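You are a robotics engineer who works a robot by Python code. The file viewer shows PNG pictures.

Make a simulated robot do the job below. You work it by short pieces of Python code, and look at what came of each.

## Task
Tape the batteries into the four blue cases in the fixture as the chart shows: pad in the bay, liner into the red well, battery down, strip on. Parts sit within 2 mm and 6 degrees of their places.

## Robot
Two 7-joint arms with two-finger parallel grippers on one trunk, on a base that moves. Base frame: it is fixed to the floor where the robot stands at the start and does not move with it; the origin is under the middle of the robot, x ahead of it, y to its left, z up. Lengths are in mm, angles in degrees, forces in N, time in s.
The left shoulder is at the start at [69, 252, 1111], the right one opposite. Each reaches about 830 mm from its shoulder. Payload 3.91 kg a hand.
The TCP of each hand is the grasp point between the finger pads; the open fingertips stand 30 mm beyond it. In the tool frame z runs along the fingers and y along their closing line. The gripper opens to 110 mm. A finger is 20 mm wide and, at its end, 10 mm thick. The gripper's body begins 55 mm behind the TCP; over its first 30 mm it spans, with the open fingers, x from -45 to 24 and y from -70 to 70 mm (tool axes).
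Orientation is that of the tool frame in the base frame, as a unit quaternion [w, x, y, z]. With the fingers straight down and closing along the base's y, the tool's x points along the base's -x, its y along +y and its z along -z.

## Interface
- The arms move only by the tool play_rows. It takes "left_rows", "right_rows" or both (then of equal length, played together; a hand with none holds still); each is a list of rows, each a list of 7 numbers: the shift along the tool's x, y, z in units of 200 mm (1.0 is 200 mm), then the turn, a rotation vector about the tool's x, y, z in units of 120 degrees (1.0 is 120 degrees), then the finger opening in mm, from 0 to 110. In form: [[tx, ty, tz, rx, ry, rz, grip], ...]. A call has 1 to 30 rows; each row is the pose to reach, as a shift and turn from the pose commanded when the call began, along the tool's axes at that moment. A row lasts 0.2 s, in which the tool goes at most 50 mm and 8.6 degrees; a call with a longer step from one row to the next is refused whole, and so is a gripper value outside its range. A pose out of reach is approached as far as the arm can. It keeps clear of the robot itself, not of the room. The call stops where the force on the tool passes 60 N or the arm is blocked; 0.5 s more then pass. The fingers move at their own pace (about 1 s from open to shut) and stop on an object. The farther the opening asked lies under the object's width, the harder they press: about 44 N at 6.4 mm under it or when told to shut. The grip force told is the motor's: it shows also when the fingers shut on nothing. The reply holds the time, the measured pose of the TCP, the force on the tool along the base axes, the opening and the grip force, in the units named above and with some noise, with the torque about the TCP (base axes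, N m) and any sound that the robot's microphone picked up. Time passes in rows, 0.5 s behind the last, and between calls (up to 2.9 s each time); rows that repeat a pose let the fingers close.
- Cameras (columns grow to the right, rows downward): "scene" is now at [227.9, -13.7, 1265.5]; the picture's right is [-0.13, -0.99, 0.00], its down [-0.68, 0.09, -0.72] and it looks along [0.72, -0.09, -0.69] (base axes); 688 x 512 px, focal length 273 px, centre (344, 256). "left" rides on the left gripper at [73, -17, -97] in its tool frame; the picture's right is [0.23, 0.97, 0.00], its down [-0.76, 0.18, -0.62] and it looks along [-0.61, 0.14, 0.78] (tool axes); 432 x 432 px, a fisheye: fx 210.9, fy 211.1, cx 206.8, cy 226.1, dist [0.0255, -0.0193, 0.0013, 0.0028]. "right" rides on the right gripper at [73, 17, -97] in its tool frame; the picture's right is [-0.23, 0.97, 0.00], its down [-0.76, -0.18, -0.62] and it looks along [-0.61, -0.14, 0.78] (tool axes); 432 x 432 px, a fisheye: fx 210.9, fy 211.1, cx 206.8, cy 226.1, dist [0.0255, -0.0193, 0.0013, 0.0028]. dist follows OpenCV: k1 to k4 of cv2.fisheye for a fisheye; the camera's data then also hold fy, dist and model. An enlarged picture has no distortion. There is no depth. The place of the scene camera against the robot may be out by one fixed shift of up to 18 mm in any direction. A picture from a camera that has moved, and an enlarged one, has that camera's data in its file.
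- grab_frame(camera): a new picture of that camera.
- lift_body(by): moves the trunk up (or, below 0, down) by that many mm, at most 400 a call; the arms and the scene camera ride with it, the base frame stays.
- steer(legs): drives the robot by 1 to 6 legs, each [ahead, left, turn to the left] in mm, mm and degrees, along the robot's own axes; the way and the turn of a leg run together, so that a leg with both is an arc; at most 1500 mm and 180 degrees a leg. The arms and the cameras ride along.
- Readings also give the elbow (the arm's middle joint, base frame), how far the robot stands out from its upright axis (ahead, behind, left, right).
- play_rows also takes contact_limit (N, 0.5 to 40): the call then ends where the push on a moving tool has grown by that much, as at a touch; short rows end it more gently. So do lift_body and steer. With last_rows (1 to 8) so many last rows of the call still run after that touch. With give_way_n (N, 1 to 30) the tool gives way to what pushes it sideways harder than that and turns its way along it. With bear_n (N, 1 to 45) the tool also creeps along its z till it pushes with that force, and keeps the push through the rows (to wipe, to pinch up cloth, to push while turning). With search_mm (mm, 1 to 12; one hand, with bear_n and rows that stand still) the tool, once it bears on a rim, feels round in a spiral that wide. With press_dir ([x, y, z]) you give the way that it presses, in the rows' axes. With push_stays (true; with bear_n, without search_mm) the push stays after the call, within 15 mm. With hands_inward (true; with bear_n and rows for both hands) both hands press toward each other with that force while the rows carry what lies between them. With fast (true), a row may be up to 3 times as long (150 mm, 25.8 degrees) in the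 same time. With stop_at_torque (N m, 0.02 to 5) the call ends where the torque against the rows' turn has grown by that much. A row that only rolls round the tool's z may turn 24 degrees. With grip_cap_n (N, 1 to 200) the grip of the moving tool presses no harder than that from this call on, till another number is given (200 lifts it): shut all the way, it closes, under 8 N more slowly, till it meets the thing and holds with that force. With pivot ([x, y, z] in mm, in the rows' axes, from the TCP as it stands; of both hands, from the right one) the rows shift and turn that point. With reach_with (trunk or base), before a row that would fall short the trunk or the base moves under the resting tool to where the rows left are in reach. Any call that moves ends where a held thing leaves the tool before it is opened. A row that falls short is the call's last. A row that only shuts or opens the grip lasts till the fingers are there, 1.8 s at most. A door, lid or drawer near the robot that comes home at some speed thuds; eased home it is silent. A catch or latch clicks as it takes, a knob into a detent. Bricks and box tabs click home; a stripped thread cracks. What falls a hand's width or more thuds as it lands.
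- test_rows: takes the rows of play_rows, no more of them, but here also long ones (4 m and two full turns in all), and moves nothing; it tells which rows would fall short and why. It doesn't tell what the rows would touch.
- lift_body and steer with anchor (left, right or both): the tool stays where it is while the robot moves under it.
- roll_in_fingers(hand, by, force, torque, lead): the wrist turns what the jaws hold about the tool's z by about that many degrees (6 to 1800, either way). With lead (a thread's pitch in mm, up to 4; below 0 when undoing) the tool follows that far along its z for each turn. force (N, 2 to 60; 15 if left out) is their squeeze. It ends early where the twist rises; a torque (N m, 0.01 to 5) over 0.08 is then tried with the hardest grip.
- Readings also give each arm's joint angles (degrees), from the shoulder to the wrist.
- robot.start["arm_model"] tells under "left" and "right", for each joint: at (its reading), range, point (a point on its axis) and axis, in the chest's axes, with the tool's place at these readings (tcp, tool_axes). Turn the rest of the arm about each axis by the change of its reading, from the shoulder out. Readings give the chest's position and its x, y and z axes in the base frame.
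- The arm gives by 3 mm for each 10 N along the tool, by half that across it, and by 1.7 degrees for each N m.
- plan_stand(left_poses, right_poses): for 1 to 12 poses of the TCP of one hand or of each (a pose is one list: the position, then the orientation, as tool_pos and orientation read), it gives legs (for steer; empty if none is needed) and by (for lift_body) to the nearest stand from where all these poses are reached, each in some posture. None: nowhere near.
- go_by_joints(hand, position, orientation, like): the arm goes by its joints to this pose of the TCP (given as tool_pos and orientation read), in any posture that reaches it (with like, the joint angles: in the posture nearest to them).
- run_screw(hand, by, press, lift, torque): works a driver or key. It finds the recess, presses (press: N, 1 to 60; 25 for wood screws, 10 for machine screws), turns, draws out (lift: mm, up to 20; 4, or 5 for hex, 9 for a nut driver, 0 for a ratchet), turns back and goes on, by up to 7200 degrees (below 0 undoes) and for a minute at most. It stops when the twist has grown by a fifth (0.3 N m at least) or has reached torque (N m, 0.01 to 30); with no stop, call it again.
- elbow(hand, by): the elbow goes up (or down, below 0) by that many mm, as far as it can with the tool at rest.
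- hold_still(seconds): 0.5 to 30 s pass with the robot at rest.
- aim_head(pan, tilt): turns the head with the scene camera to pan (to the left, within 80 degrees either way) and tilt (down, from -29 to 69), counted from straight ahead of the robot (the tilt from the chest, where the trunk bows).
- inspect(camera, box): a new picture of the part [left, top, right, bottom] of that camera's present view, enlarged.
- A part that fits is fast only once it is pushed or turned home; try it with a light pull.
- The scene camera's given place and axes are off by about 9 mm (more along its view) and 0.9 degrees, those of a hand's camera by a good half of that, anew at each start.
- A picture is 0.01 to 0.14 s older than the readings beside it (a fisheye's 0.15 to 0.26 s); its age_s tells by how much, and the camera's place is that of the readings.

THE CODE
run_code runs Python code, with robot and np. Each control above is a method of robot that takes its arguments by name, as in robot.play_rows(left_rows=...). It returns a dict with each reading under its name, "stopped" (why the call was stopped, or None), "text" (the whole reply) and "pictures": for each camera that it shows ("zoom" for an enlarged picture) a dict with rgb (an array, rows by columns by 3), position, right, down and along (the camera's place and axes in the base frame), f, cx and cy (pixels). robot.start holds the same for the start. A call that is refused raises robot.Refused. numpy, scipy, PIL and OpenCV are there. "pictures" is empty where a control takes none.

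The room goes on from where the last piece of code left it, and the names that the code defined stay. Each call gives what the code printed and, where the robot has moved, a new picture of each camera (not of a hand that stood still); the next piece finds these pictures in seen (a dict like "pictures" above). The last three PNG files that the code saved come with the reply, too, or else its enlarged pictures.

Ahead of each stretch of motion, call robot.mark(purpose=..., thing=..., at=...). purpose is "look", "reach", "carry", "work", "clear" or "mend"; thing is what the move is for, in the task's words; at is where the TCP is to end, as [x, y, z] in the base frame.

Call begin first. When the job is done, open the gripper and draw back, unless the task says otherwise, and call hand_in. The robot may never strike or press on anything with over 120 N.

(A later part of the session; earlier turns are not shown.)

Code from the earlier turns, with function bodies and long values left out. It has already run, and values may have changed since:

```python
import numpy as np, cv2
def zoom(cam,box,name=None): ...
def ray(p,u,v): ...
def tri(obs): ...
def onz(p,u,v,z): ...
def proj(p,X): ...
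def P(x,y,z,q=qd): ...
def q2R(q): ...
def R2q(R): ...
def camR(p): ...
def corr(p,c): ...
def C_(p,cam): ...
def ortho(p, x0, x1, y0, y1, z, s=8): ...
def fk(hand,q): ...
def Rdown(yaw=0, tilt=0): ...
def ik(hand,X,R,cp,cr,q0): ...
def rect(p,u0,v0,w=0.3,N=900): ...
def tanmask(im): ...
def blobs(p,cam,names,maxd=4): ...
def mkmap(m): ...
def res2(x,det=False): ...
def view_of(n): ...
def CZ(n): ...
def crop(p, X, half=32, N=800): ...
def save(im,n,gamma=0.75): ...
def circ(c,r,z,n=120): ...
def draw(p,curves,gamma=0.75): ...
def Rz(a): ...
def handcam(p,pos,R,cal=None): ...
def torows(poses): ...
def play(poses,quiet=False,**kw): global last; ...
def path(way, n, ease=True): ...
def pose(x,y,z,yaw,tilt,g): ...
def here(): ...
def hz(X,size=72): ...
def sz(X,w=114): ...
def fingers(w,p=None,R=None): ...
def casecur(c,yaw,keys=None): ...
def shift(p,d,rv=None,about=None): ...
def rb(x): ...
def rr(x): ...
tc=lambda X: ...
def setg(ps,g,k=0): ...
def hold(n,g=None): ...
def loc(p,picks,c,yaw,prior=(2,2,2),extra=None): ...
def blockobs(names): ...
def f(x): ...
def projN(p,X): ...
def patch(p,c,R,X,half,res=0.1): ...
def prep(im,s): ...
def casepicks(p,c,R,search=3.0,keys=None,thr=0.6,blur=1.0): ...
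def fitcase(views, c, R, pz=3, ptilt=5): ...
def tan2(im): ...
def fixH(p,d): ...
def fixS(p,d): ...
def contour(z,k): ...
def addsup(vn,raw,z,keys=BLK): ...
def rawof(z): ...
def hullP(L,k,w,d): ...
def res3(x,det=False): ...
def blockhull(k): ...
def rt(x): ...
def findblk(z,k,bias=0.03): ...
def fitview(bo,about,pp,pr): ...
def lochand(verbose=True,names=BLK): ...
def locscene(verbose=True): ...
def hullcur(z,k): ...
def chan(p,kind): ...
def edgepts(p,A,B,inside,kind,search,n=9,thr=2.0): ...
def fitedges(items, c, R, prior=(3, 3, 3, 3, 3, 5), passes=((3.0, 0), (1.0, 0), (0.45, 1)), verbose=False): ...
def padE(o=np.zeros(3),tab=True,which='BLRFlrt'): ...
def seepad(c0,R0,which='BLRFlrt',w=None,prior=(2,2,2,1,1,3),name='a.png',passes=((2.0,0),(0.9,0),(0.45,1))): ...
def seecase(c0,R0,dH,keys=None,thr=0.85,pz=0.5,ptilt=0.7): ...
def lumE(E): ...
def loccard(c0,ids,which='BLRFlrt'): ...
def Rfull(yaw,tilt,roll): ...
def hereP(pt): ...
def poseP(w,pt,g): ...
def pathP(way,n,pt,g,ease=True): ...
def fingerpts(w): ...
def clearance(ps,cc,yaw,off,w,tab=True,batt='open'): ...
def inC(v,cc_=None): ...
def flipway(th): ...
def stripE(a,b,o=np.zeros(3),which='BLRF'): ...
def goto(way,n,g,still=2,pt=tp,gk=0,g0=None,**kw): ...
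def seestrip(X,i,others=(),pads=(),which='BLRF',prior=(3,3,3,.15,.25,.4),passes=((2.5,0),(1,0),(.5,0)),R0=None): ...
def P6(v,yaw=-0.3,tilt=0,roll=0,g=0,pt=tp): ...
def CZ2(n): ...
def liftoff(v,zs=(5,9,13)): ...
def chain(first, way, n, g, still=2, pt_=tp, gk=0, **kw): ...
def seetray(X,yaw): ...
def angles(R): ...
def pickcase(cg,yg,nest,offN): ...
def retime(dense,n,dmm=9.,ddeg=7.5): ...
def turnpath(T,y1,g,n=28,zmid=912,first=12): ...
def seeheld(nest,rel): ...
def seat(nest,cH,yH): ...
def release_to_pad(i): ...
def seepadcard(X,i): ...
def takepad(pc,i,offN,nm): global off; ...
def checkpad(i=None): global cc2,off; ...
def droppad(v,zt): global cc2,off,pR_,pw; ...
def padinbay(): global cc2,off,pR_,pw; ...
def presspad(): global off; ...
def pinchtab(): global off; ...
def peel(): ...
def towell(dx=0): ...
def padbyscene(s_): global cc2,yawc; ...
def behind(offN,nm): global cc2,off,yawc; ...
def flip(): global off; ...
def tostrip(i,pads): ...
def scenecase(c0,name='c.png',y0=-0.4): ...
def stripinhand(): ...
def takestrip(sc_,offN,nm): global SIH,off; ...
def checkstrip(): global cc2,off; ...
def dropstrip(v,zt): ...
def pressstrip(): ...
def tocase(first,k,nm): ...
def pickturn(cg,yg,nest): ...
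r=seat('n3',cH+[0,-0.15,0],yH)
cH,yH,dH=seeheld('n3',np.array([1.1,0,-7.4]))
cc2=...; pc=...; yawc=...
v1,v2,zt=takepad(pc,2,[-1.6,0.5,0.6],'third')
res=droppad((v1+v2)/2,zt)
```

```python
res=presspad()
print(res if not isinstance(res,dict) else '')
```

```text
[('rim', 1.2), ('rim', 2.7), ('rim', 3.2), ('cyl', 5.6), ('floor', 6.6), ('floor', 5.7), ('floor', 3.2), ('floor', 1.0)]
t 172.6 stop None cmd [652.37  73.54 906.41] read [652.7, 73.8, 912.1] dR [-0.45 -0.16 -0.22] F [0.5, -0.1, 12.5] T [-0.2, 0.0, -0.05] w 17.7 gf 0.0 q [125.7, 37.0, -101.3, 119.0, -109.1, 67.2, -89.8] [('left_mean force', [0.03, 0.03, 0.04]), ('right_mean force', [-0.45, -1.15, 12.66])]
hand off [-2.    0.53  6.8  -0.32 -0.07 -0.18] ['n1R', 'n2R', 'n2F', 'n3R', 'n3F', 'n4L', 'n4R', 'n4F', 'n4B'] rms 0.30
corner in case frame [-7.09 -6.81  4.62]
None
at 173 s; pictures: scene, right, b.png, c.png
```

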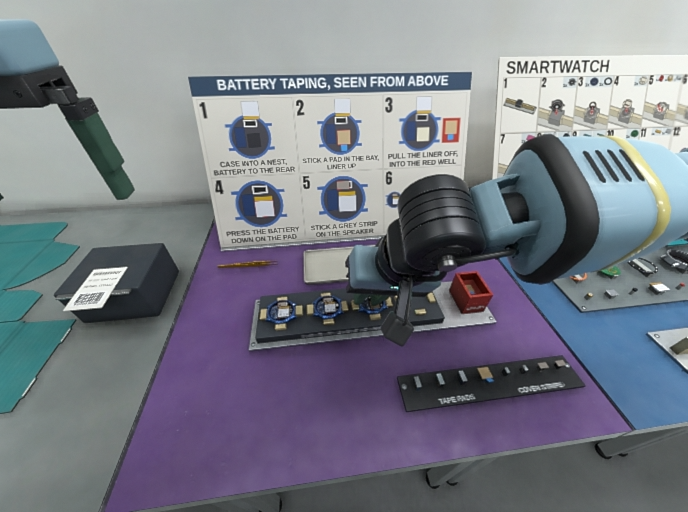

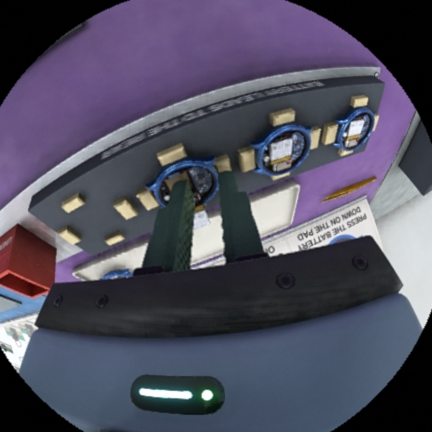

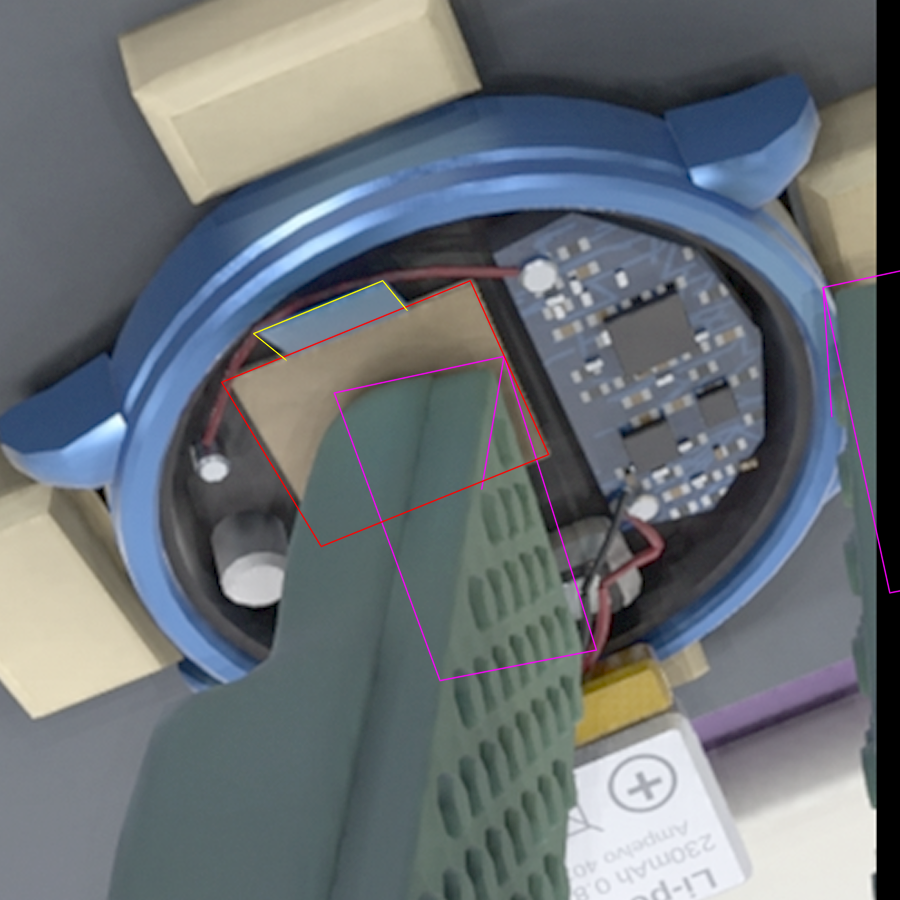

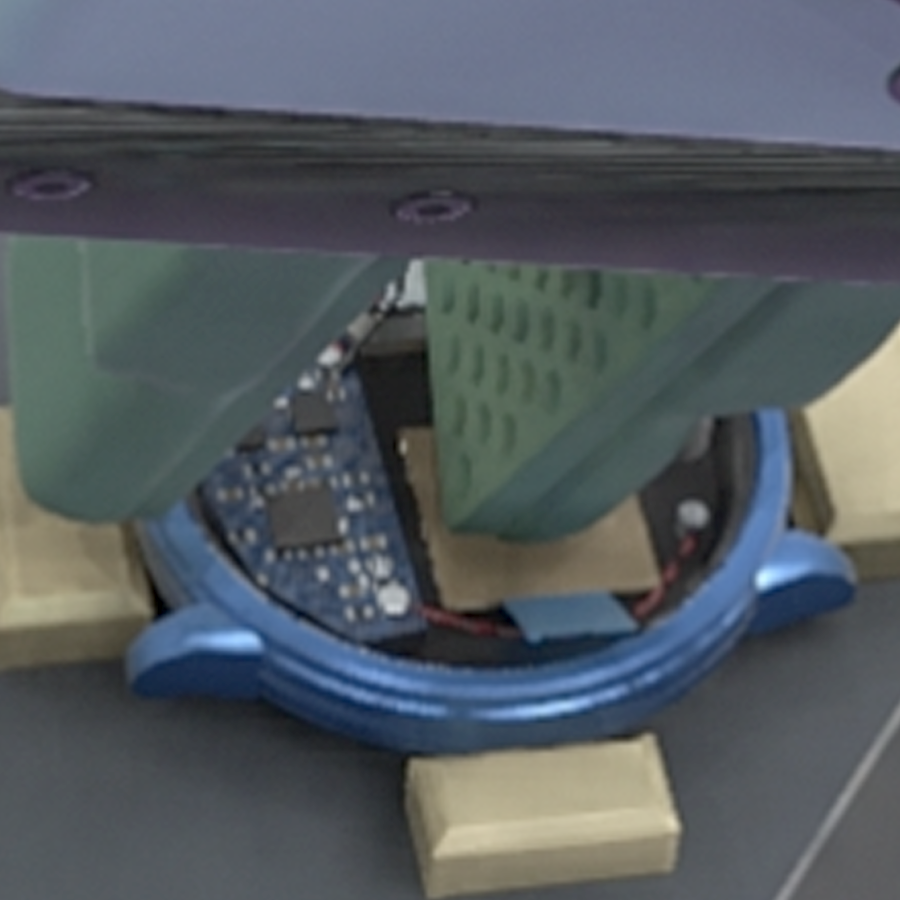

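```python
r=pinchtab()
```

```text
t 175.1 stop None cmd [642.08  64.41 914.11] read [642.7, 64.9, 913.9] dR [-0.11  0.12 -0.17] F [-0.1, -0.2, 0.5] T [0.0, 0.01, 0.0] w 12.2 gf 0.1 q [127.2, 29.1, -101.4, 104.4, -84.7, 81.3, -104.9] [('left_mean force', [-0.35, 0.0, -0.11]), ('right_mean force', [-0.01, 0.12, 0.16])]
hand off [-1.16  1.19  0.19  0.14 -0.04 -0.01] ['n1R', 'n2R', 'n2F', 'n3L', 'n3F', 'n4R', 'n4F', 'n4B'] rms 0.35
pad [655.39  63.84 878.32] [0.13 0.03 0.35] (41, 0.011) tab tip - fingertips [-0.68 -0.67 -0.74]
pad in case [-3.95 -4.29  5.01] tips z 10.800880874441418
t 176.0 stop None cmd [642.08  63.87 912.16] read [642.7, 64.6, 912.3] dR [ 0.    0.11 -0.17] F [0.2, -0.1, -0.7] T [-0.04, -0.02, 0.02] w 12.2 gf 0.1 q [127.2, 29.2, -101.4, 104.5, -84.8, 81.1, -104.9] [('left_mean force', [0.15, -0.08, -0.21]), ('right_mean force', [-0.15, 0.06, 0.16])]
t 176.7 stop None cmd [642.08  63.87 911.36] read [642.8, 64.6, 912.2] dR [ 0.    0.11 -0.17] F [1.1, -0.4, 2.6] T [-0.01, 0.0, -0.03] w 12.2 gf 0.2 q [127.1, 29.2, -101.4, 104.5, -84.9, 81.1, -104.8] [('left_mean force', [0.07, 0.16, -0.18]), ('right_mean force', [-0.34, -0.27, 2.16])]
t 177.7 stop None cmd [642.08  63.87 911.36] read [642.7, 64.6, 912.1] dR [ 0.    0.   -0.17] F [0.2, -0.3, 2.8] T [-0.01, -0.01, -0.01] w 6.1 gf 20.8 q [127.1, 29.2, -101.4, 104.6, -85.0, 81.1, -104.8] [('left_mean force', [-0.23, 0.1, 0.3]), ('right_mean force', [0.05, -0.44, 2.56])]
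at 178 s; pictures: scene, right, a.png
```

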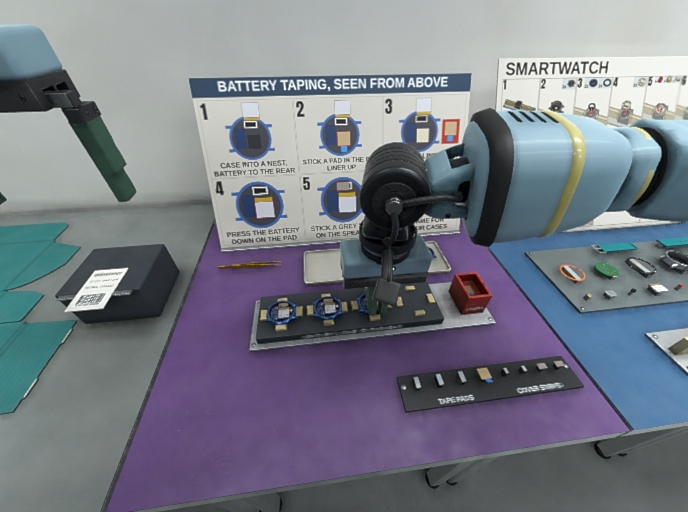

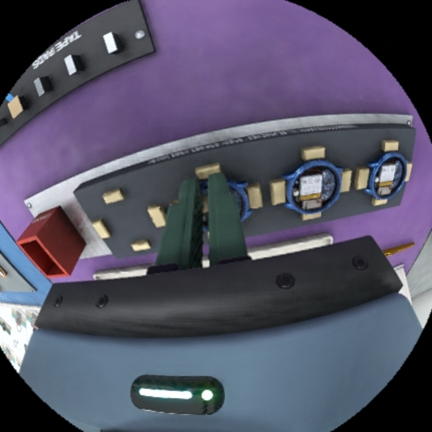

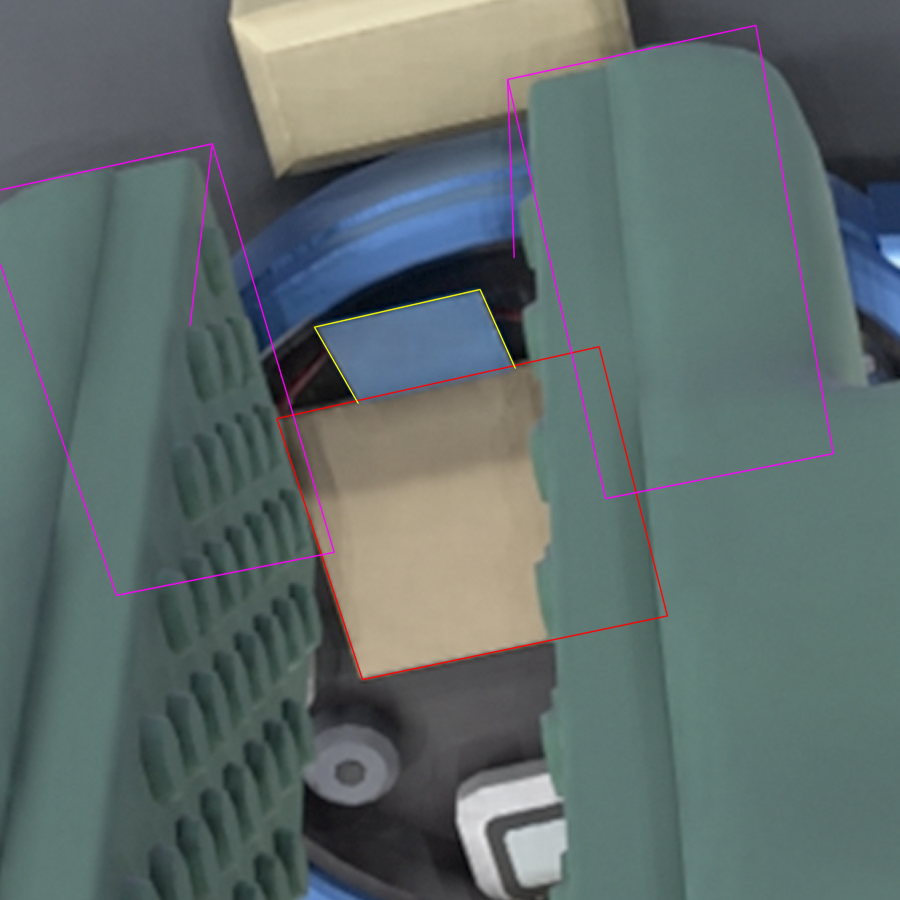

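```python
res=peel()
```

```text
t 179.2 stop None cmd [642.08  63.87 923.36] read [642.8, 64.3, 923.3] dR [ 0.    0.   -0.17] F [0.5, -0.3, 1.2] T [0.0, -0.02, 0.0] w 6.1 gf 20.2 q [128.0, 29.4, -100.6, 104.7, -83.9, 82.1, -104.9] []
at 179 s; pictures: scene, right, a.png, c.png
```

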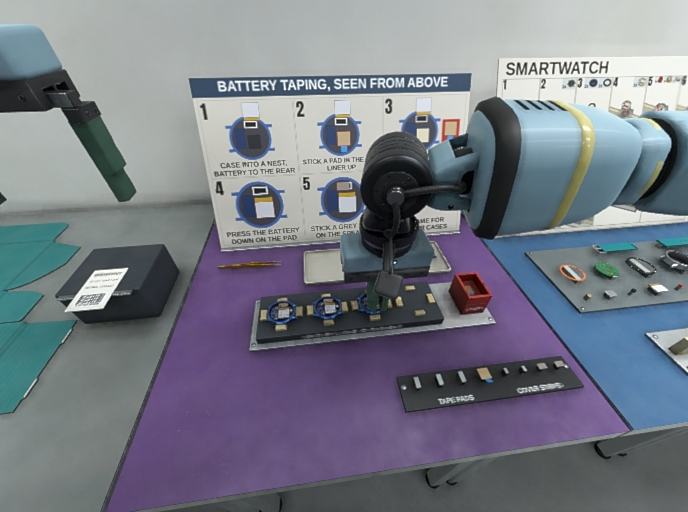

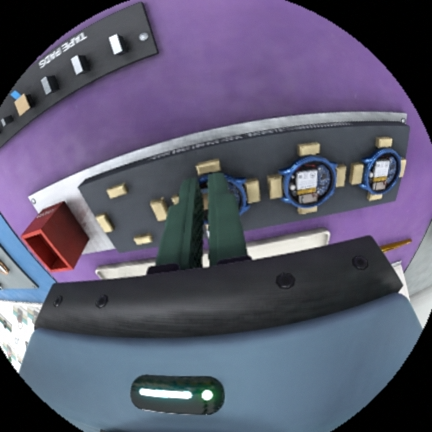

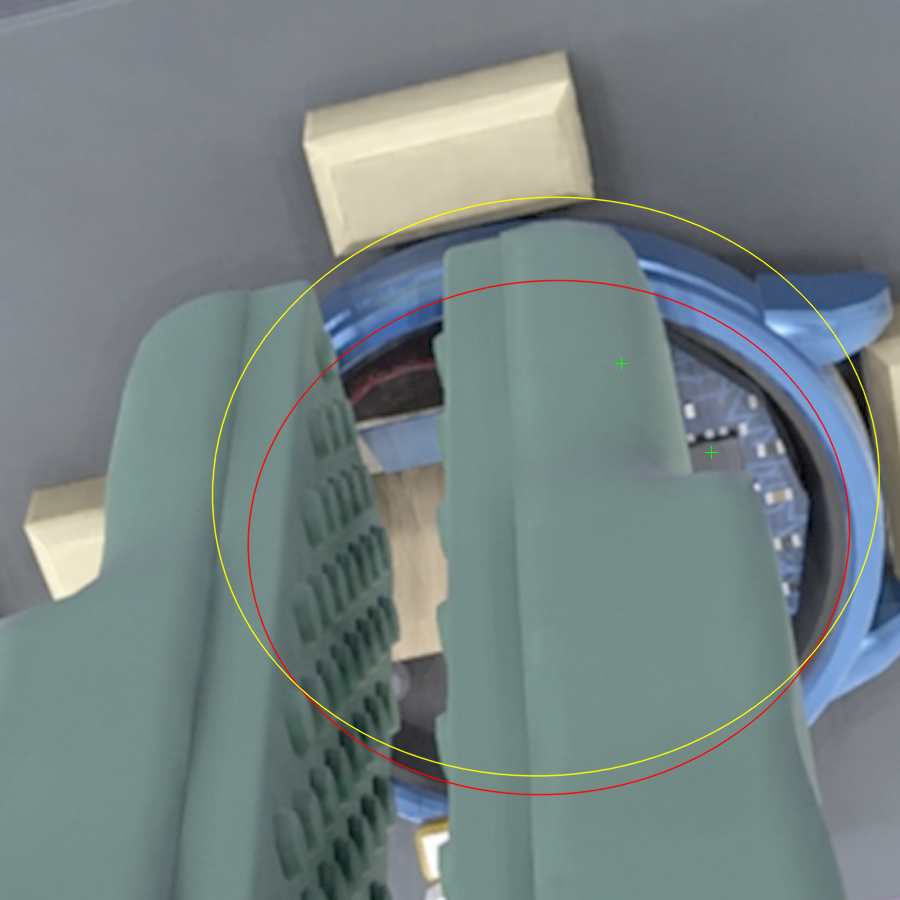

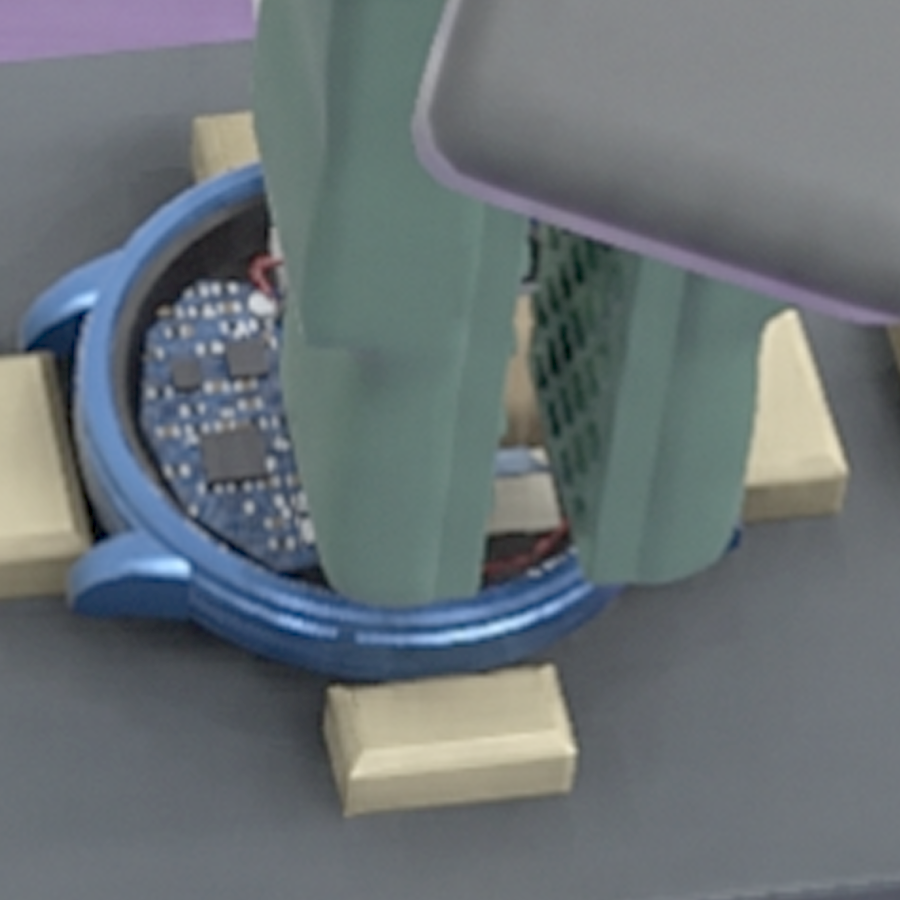

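```python
res=towell()
dS=locscene();s_=fixS(sz(cc2),dS);print(padbyscene(s_))
```

```text
t 182.0 stop None cmd [ 649.  -100.5  938. ] read [649.3, -99.7, 937.2] dR [0.   0.   0.04] F [-0.4, 0.3, 0.0] T [0.0, -0.02, -0.01] w 6.1 gf 20.7 q [130.4, 53.4, -101.7, 109.0, -84.4, 85.5, -124.8] []
t 182.8 stop None cmd [ 649.  -100.5  938. ] read [649.2, -99.6, 937.3] dR [ 0.    0.   -0.07] F [-0.3, -0.5, 0.5] T [-0.01, 0.02, 0.02] w 11.8 gf 0.1 q [130.4, 53.4, -101.7, 109.0, -84.4, 85.5, -124.8] [('left_mean force', [-0.28, -0.07, 0.32]), ('right_mean force', [0.04, -0.15, 0.23])]
scene off [ 0.08  0.42 -1.11 -0.07 -0.01  0.01] 13 rms 0.46
case [658.27  68.54 873.51] [ 0.   -0.09 -0.97] 0.69 8
pad in case [-3.94 -3.96  5.1 ] turn -0.8753710628494912
None
at 183 s; pictures: scene, right, b.png
```

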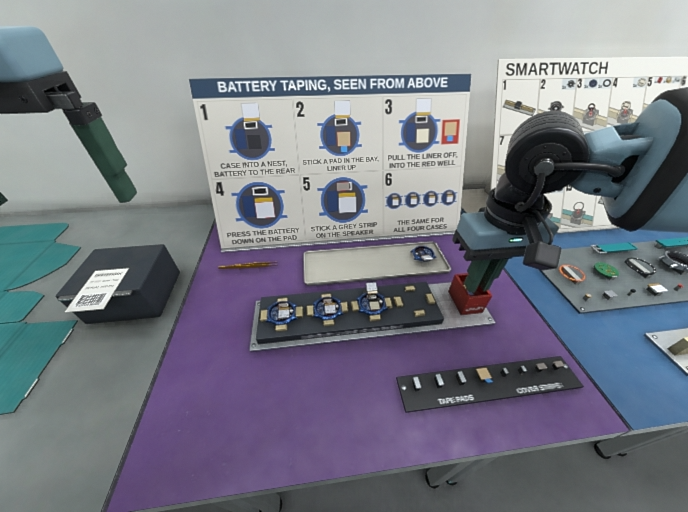

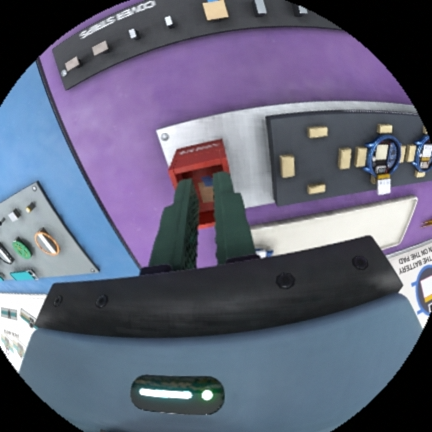

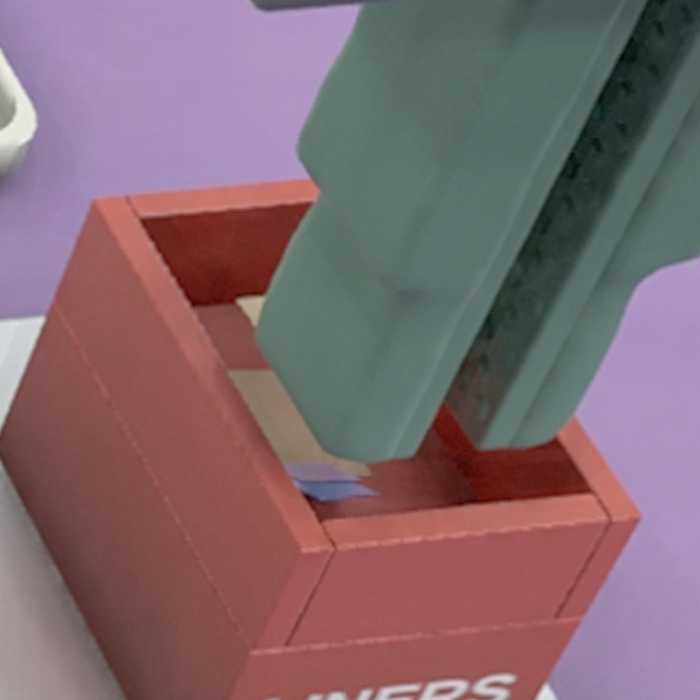

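```python
v=behind([-1.8,0.5,0.3],'third');print(v)
```

```text
t 185.5 stop None cmd [716.42  63.18 912.6 ] read [716.9, 63.5, 913.3] dR [-0.04 -0.41 -0.18] F [-0.9, 1.0, 0.6] T [0.02, -0.03, -0.01] w 0.0 gf 0.0 q [123.1, 18.4, -99.3, 71.2, -72.1, 92.6, -127.2] [('left_mean force', [-0.28, -0.28, -0.22]), ('right_mean force', [0.17, 0.05, -0.08])]
hand off [-2.    1.    0.83  0.02 -0.22 -0.05] ['n1R', 'n2R', 'n2B', 'n3L', 'n3R', 'n3F', 'n4L', 'n4R', 'n4F', 'n4B'] rms 0.28
case [658.52  68.53 873.44] [-0.06  0.03 -1.19] 1.22 {'chip': 0.83, 'solF': 0.82, 'solB': 0.89, 'solR': 0.93, 'ring': 0.91, 'cyl': 0.94, 'pcb2': 0.88}
edge in case [38.54 -3.39 13.54]
[38.54 -3.39 13.54]
at 186 s; pictures: scene, right, 979_zoom.png, 980_zoom.png, 981_zoom.png
```

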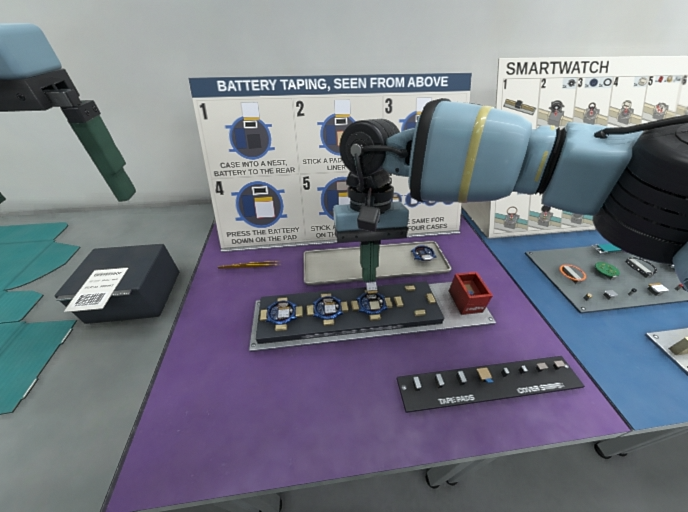

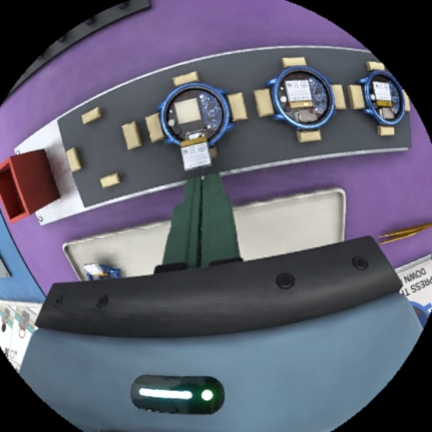

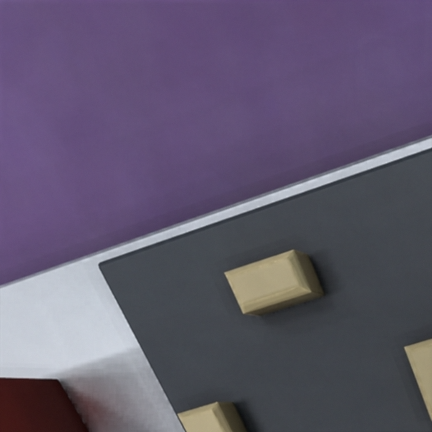

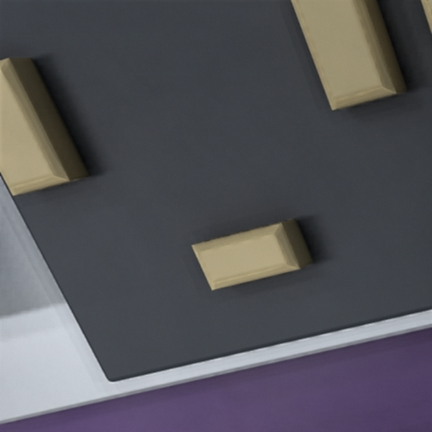

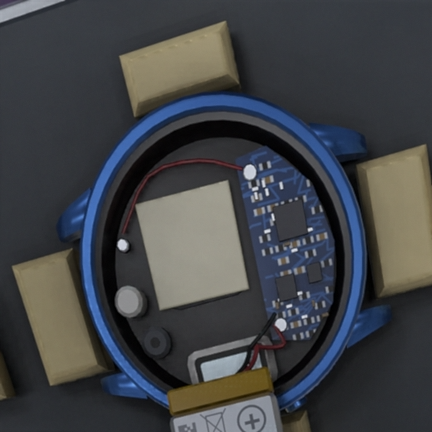

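```python
res=flip()
```

```text
t 189.5 stop None cmd [660.7   63.62 914.93] read [661.5, 63.8, 913.9] dR [-0.03  0.24 -0.06] F [0.5, 0.7, -0.6] T [0.04, -0.01, 0.03] w 0.0 gf 0.1 q [129.2, 29.5, -103.6, 107.4, -93.3, 77.3, -101.0] []
t 191.4 stop None cmd [660.17  63.63 905.5 ] read [661.4, 63.6, 912.8] dR [ 0.07 -0.14  0.06] F [-0.6, -1.9, 14.8] T [-0.09, 0.06, 0.05] w 0.0 gf 0.0 q [128.9, 29.6, -103.7, 107.5, -93.9, 77.1, -100.8] [('left_mean force', [-0.09, -0.02, 0.22]), ('right_mean force', [-0.85, -2.2, 14.73])]
hand off [-1.32  1.    7.82  0.09 -0.09  0.02] ['n2R', 'n2F', 'n3L', 'n3R', 'n3F', 'n4L', 'n4F', 'n4B'] rms 0.29
edge in case [-4.51 -3.89  8.58]
at 191 s; pictures: scene, right, a.png
```

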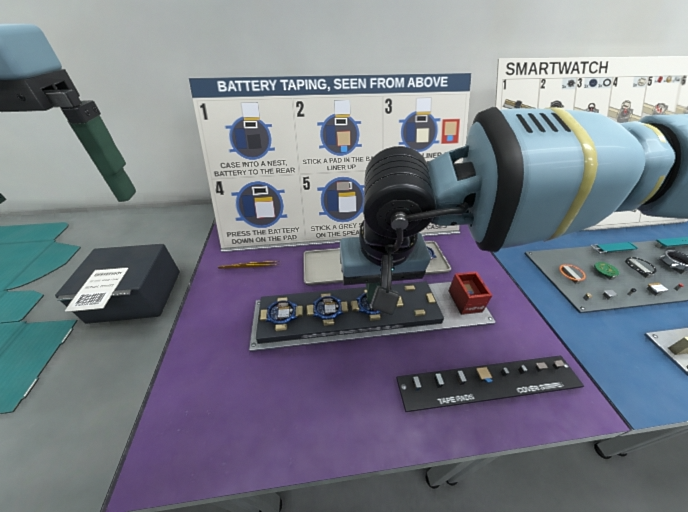

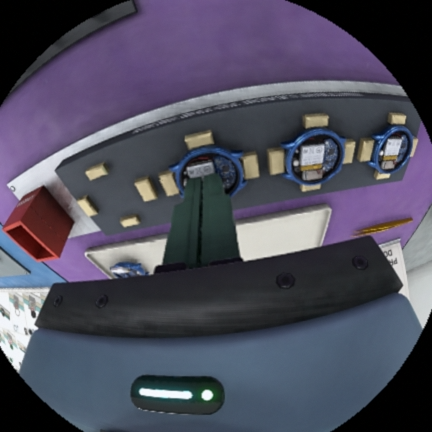

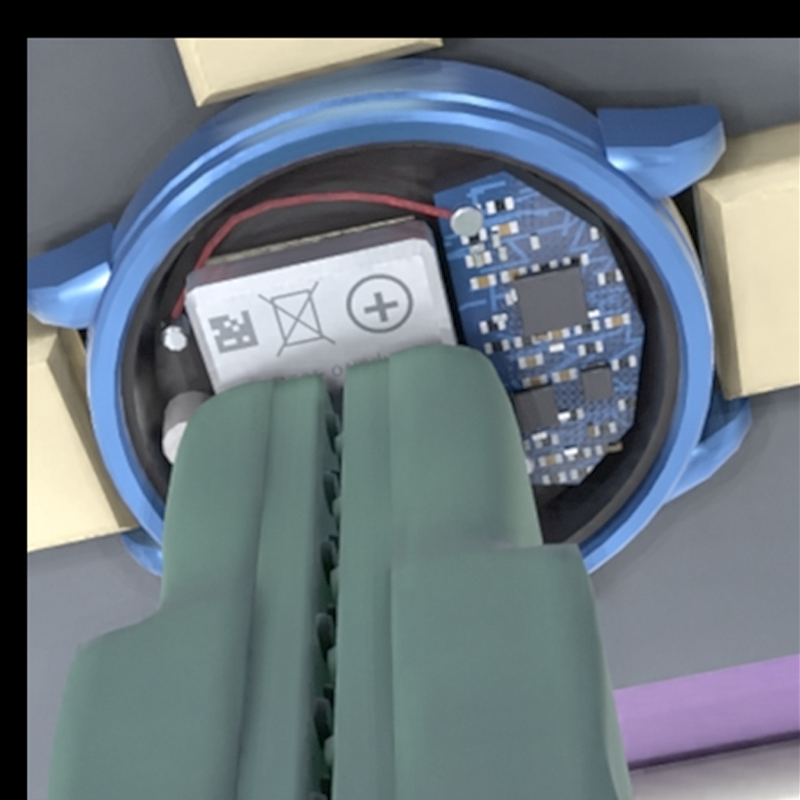

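```python
sc_,sR,h=tostrip(2,(3,))
cc2,yawc=scenecase(cc2)
print(sc_,cc2,yawc)
```

```text
t 194.7 stop None cmd [ 528.49 -150.84  901.71] read [528.9, -151.6, 901.7] dR [ 0.23 -0.12 -0.27] F [0.1, 0.0, 1.0] T [0.0, 0.01, 0.0] w 18.9 gf 0.1 q [131.1, 74.6, -107.2, 133.6, -91.5, 83.5, -121.0] [('left_mean force', [-0.05, -0.19, 0.07]), ('right_mean force', [0.21, 0.41, -0.31])]
strip [ 529.26 -151.55  866.82] [ 0.02  0.04 -0.2 ] (99, 0.027) strip - tips [ 0.77 -0.71 -4.89]
scene off [ 0.47  0.46 -2.32 -0.06 -0.01 -0.01] 13 rms 0.43
case by scene [657.71  68.58 873.51] [-0.01 -0.12 -1.29] 0.75 8
[ 529.26 -151.55  866.82] [657.71  68.58 873.51] -1.2925425582601506
at 195 s; pictures: scene, right, a.png, c.png
```

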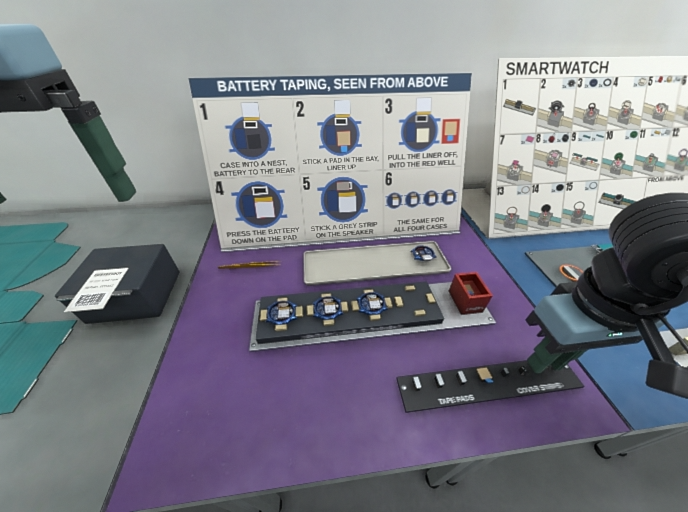

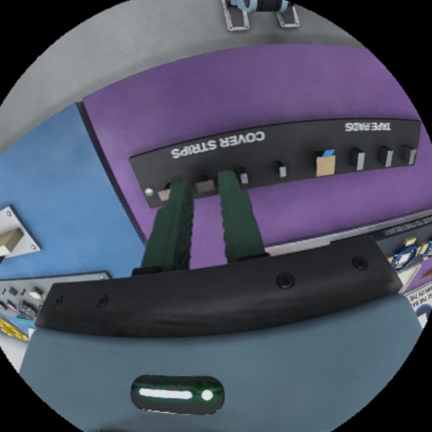

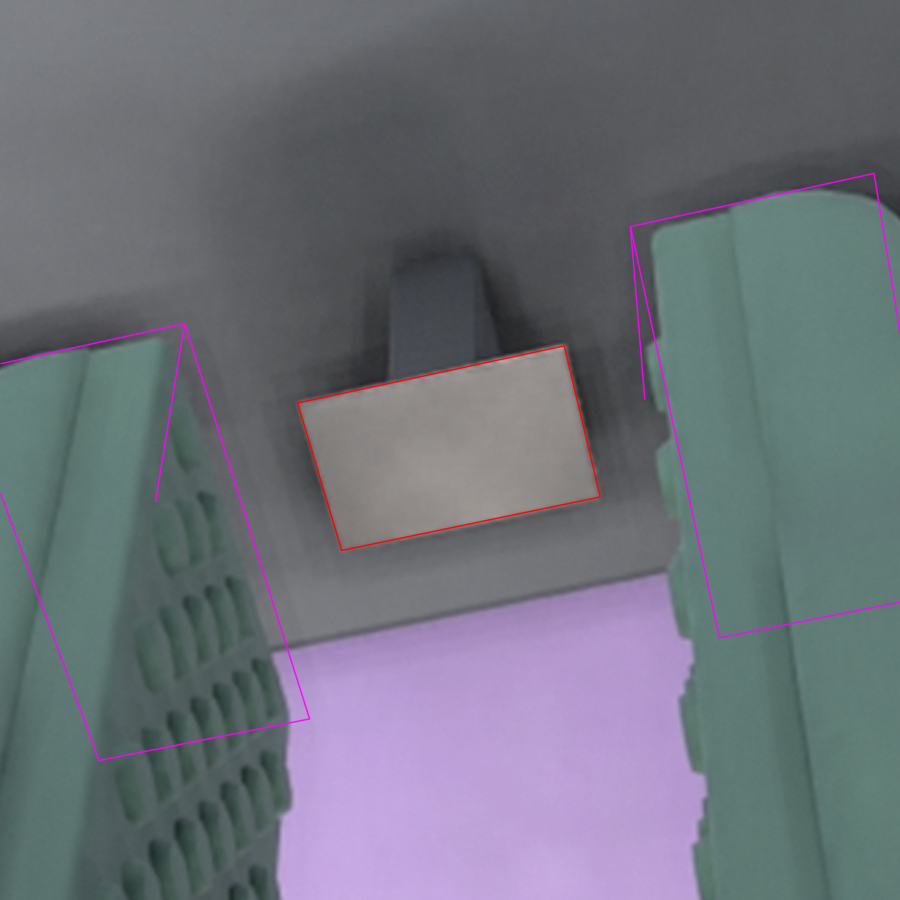

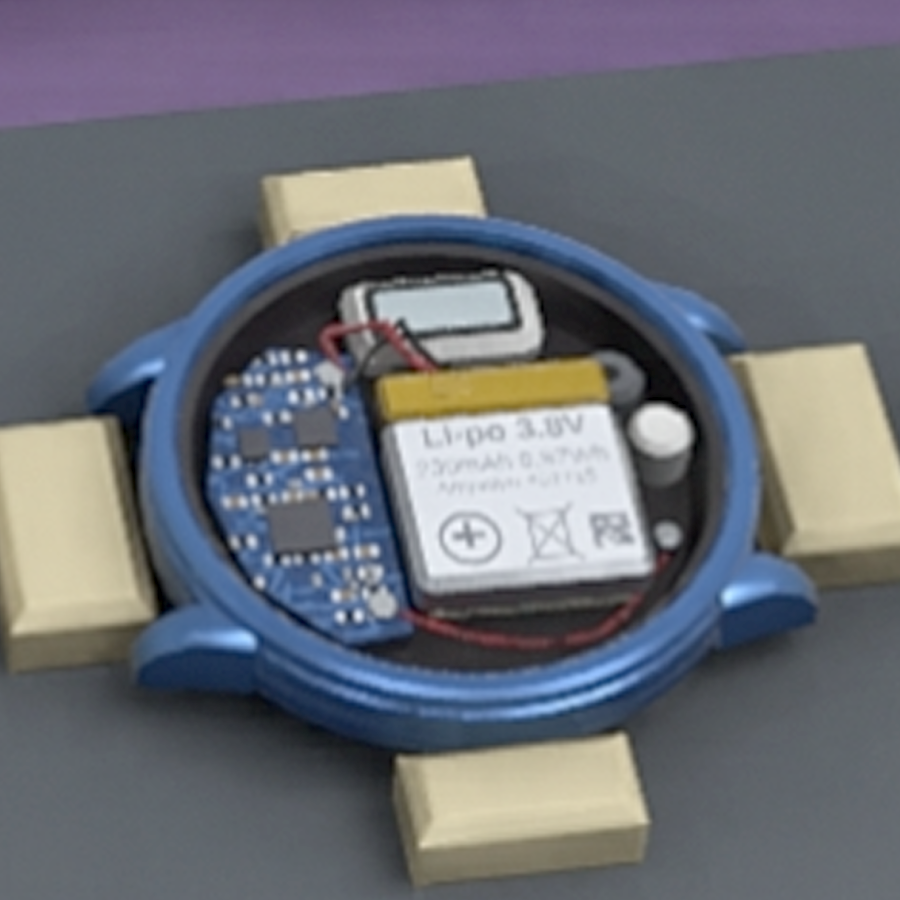

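```python
v,zt=takestrip(sc_,[-1.6,0.6,0.5],'third');print(v,zt)
```

```text
t 196.4 stop None cmd [ 529.46 -151.55  895.92] read [530.6, -150.9, 895.2] dR [-0.11  0.   -0.16] F [1.1, -0.5, -0.7] T [0.02, 0.0, 0.01] w 11.5 gf 6.3 q [130.2, 74.4, -107.5, 133.5, -92.6, 83.1, -120.8] [('left_mean force', [0.03, 0.22, 0.17]), ('right_mean force', [0.5, 0.05, 0.08])]
strip edges [np.float64(4.261145278070671), np.float64(-3.426941699741694)]
t 199.7 stop None cmd [672.58  67.03 917.01] read [673.3, 66.4, 916.2] dR [ 0.    0.11 -0.2 ] F [0.3, 0.5, -0.3] T [-0.04, 0.07, 0.0] w 11.5 gf 6.5 q [127.5, 26.5, -102.8, 97.1, -83.2, 80.4, -109.6] [('left_mean force', [0.2, 0.19, 0.09]), ('right_mean force', [0.65, 0.28, -0.41])]
hand off [-2.3   0.83 -0.42  0.12 -0.    0.01] ['n1R', 'n2R', 'n2F', 'n3L', 'n3R', 'n3F', 'n4L', 'n4R', 'n4F', 'n4B'] rms 0.22
case [657.74  68.47 873.48] [ 0.02  0.06 -1.38] 1.0 {'chip': 0.95, 'solF': 0.94, 'solR': 0.89, 'cyl': 0.96}
strip in case [12.77 -0.33 14.08] tips z 13.081629826011863
[12.77 -0.33 14.08] 13.081629826011863
at 200 s; pictures: scene, right, c.png, b.png
```

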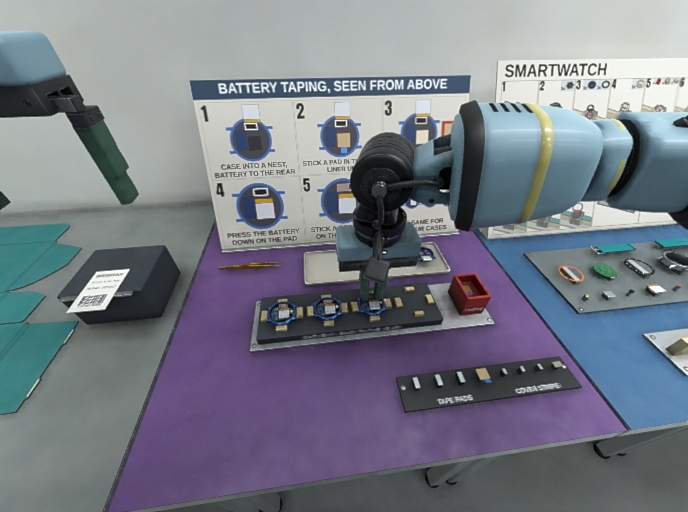

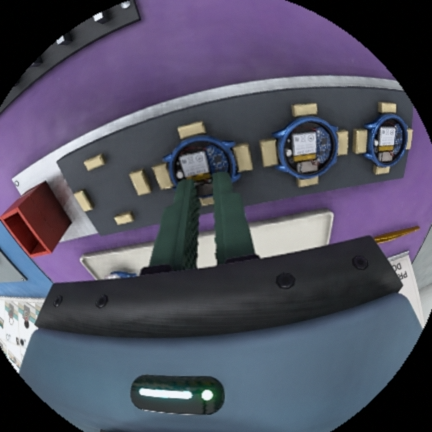

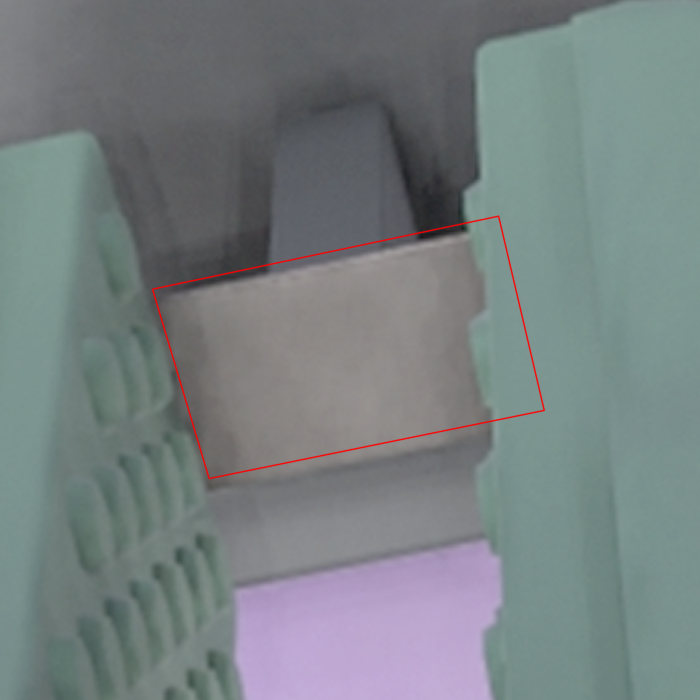

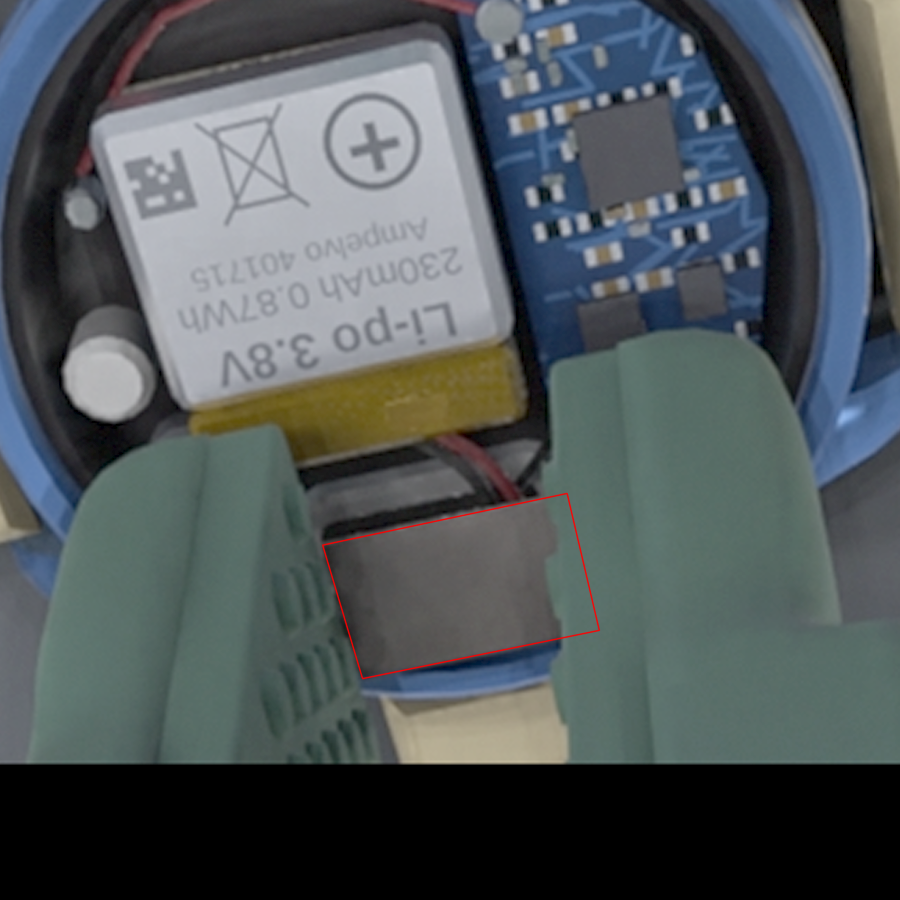

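```python
res=dropstrip(v,zt);print(res)
```

```text
t 200.8 stop None cmd [673.24  66.77 913.72] read [672.8, 67.6, 913.9] dR [ 0.    0.11 -0.2 ] F [0.3, 0.4, 0.0] T [0.02, 0.02, 0.01] w 11.5 gf 7.0 q [127.2, 26.4, -102.9, 96.8, -83.4, 80.2, -109.7] [('left_mean force', [0.17, 0.45, -0.14]), ('right_mean force', [0.47, -0.37, 0.05])]
hand off [-2.08  1.19  0.77  0.16 -0.06 -0.02] ['n1R', 'n2R', 'n2F', 'n3L', 'n3R', 'n3F', 'n4L', 'n4R', 'n4F', 'n4B'] rms 0.22
case [657.82  68.53 873.49] [ 0.    0.06 -1.4 ] 0.98 {'chip': 0.94, 'solF': 0.94, 'solR': 0.88, 'cyl': 0.96}
strip in case [13.57 -0.26 11.99] tips z 10.989924526398568
not yet
(array([13.57, -0.26, 11.99]), np.float64(10.989924526398568))
at 201 s; pictures: scene, b.png
```

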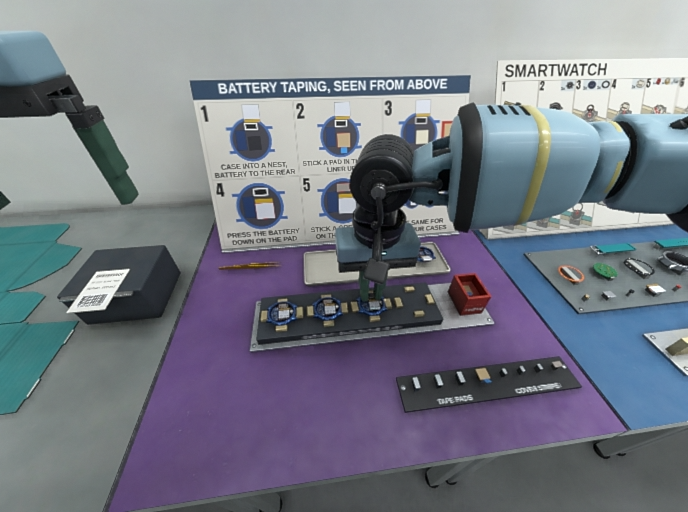

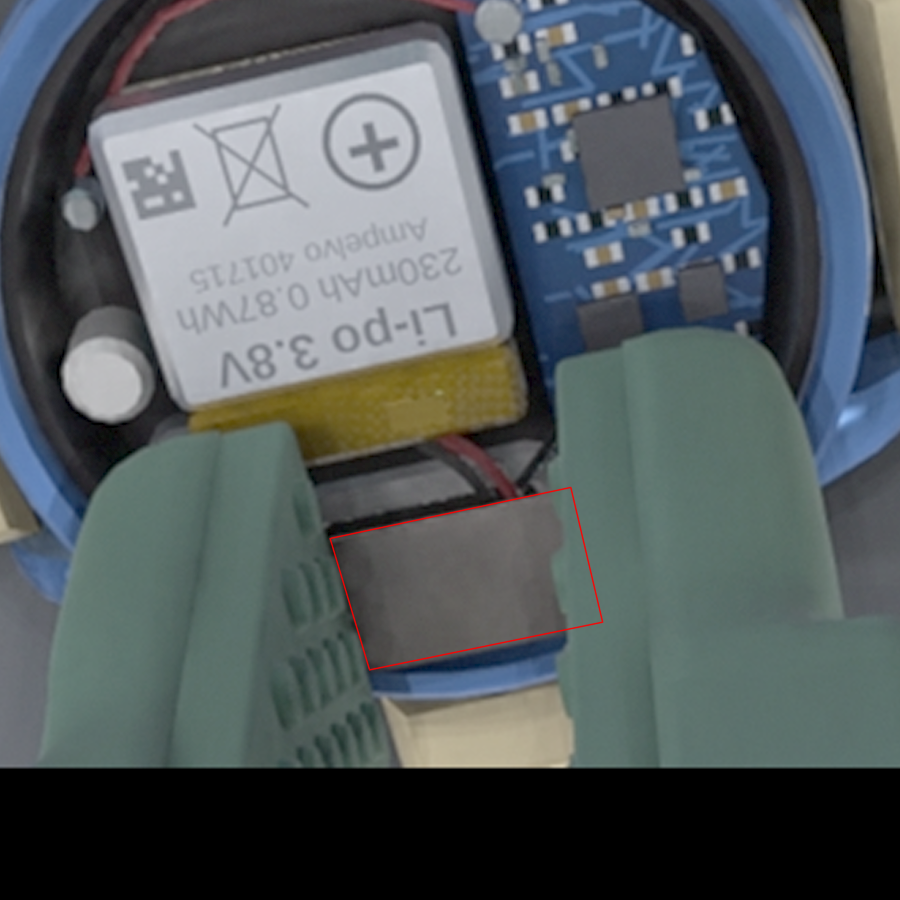

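```python
res=dropstrip(*res);print(res)
```

```text
t 201.9 stop None cmd [673.27  66.46 912.53] read [672.1, 68.1, 912.3] dR [ 0.    0.11 -0.2 ] F [-0.9, -0.1, -0.7] T [0.02, -0.01, 0.01] w 11.5 gf 5.9 q [127.1, 26.4, -102.9, 96.8, -83.5, 80.1, -109.7] [('left_mean force', [0.12, 0.21, -0.09]), ('right_mean force', [-0.44, 0.0, -0.13])]
hand off [-2.19  1.42  0.87  0.14 -0.03 -0.02] ['n1R', 'n2R', 'n2F', 'n3L', 'n3R', 'n3F', 'n4L', 'n4R', 'n4F', 'n4B'] rms 0.22
case [657.76  68.54 873.48] [ 0.02  0.06 -1.41] 0.93 {'chip': 0.94, 'solF': 0.95, 'solR': 0.87, 'cyl': 0.95}
strip in case [13.54 -0.35 10.9 ] tips z 9.902639505184538
t 202.9 stop None cmd [673.27  66.46 912.53] read [672.1, 68.1, 912.3] dR [ 0.    0.11 -0.2 ] F [0.2, 0.4, -0.1] T [0.01, -0.03, -0.03] w 15.5 gf 0.1 q [127.1, 26.4, -102.9, 96.8, -83.5, 80.1, -109.7] [('left_mean force', [0.05, 0.05, -0.04]), ('right_mean force', [0.05, -0.11, -0.04])]
None
at 203 s; pictures: scene, right, b.png, a.png
```

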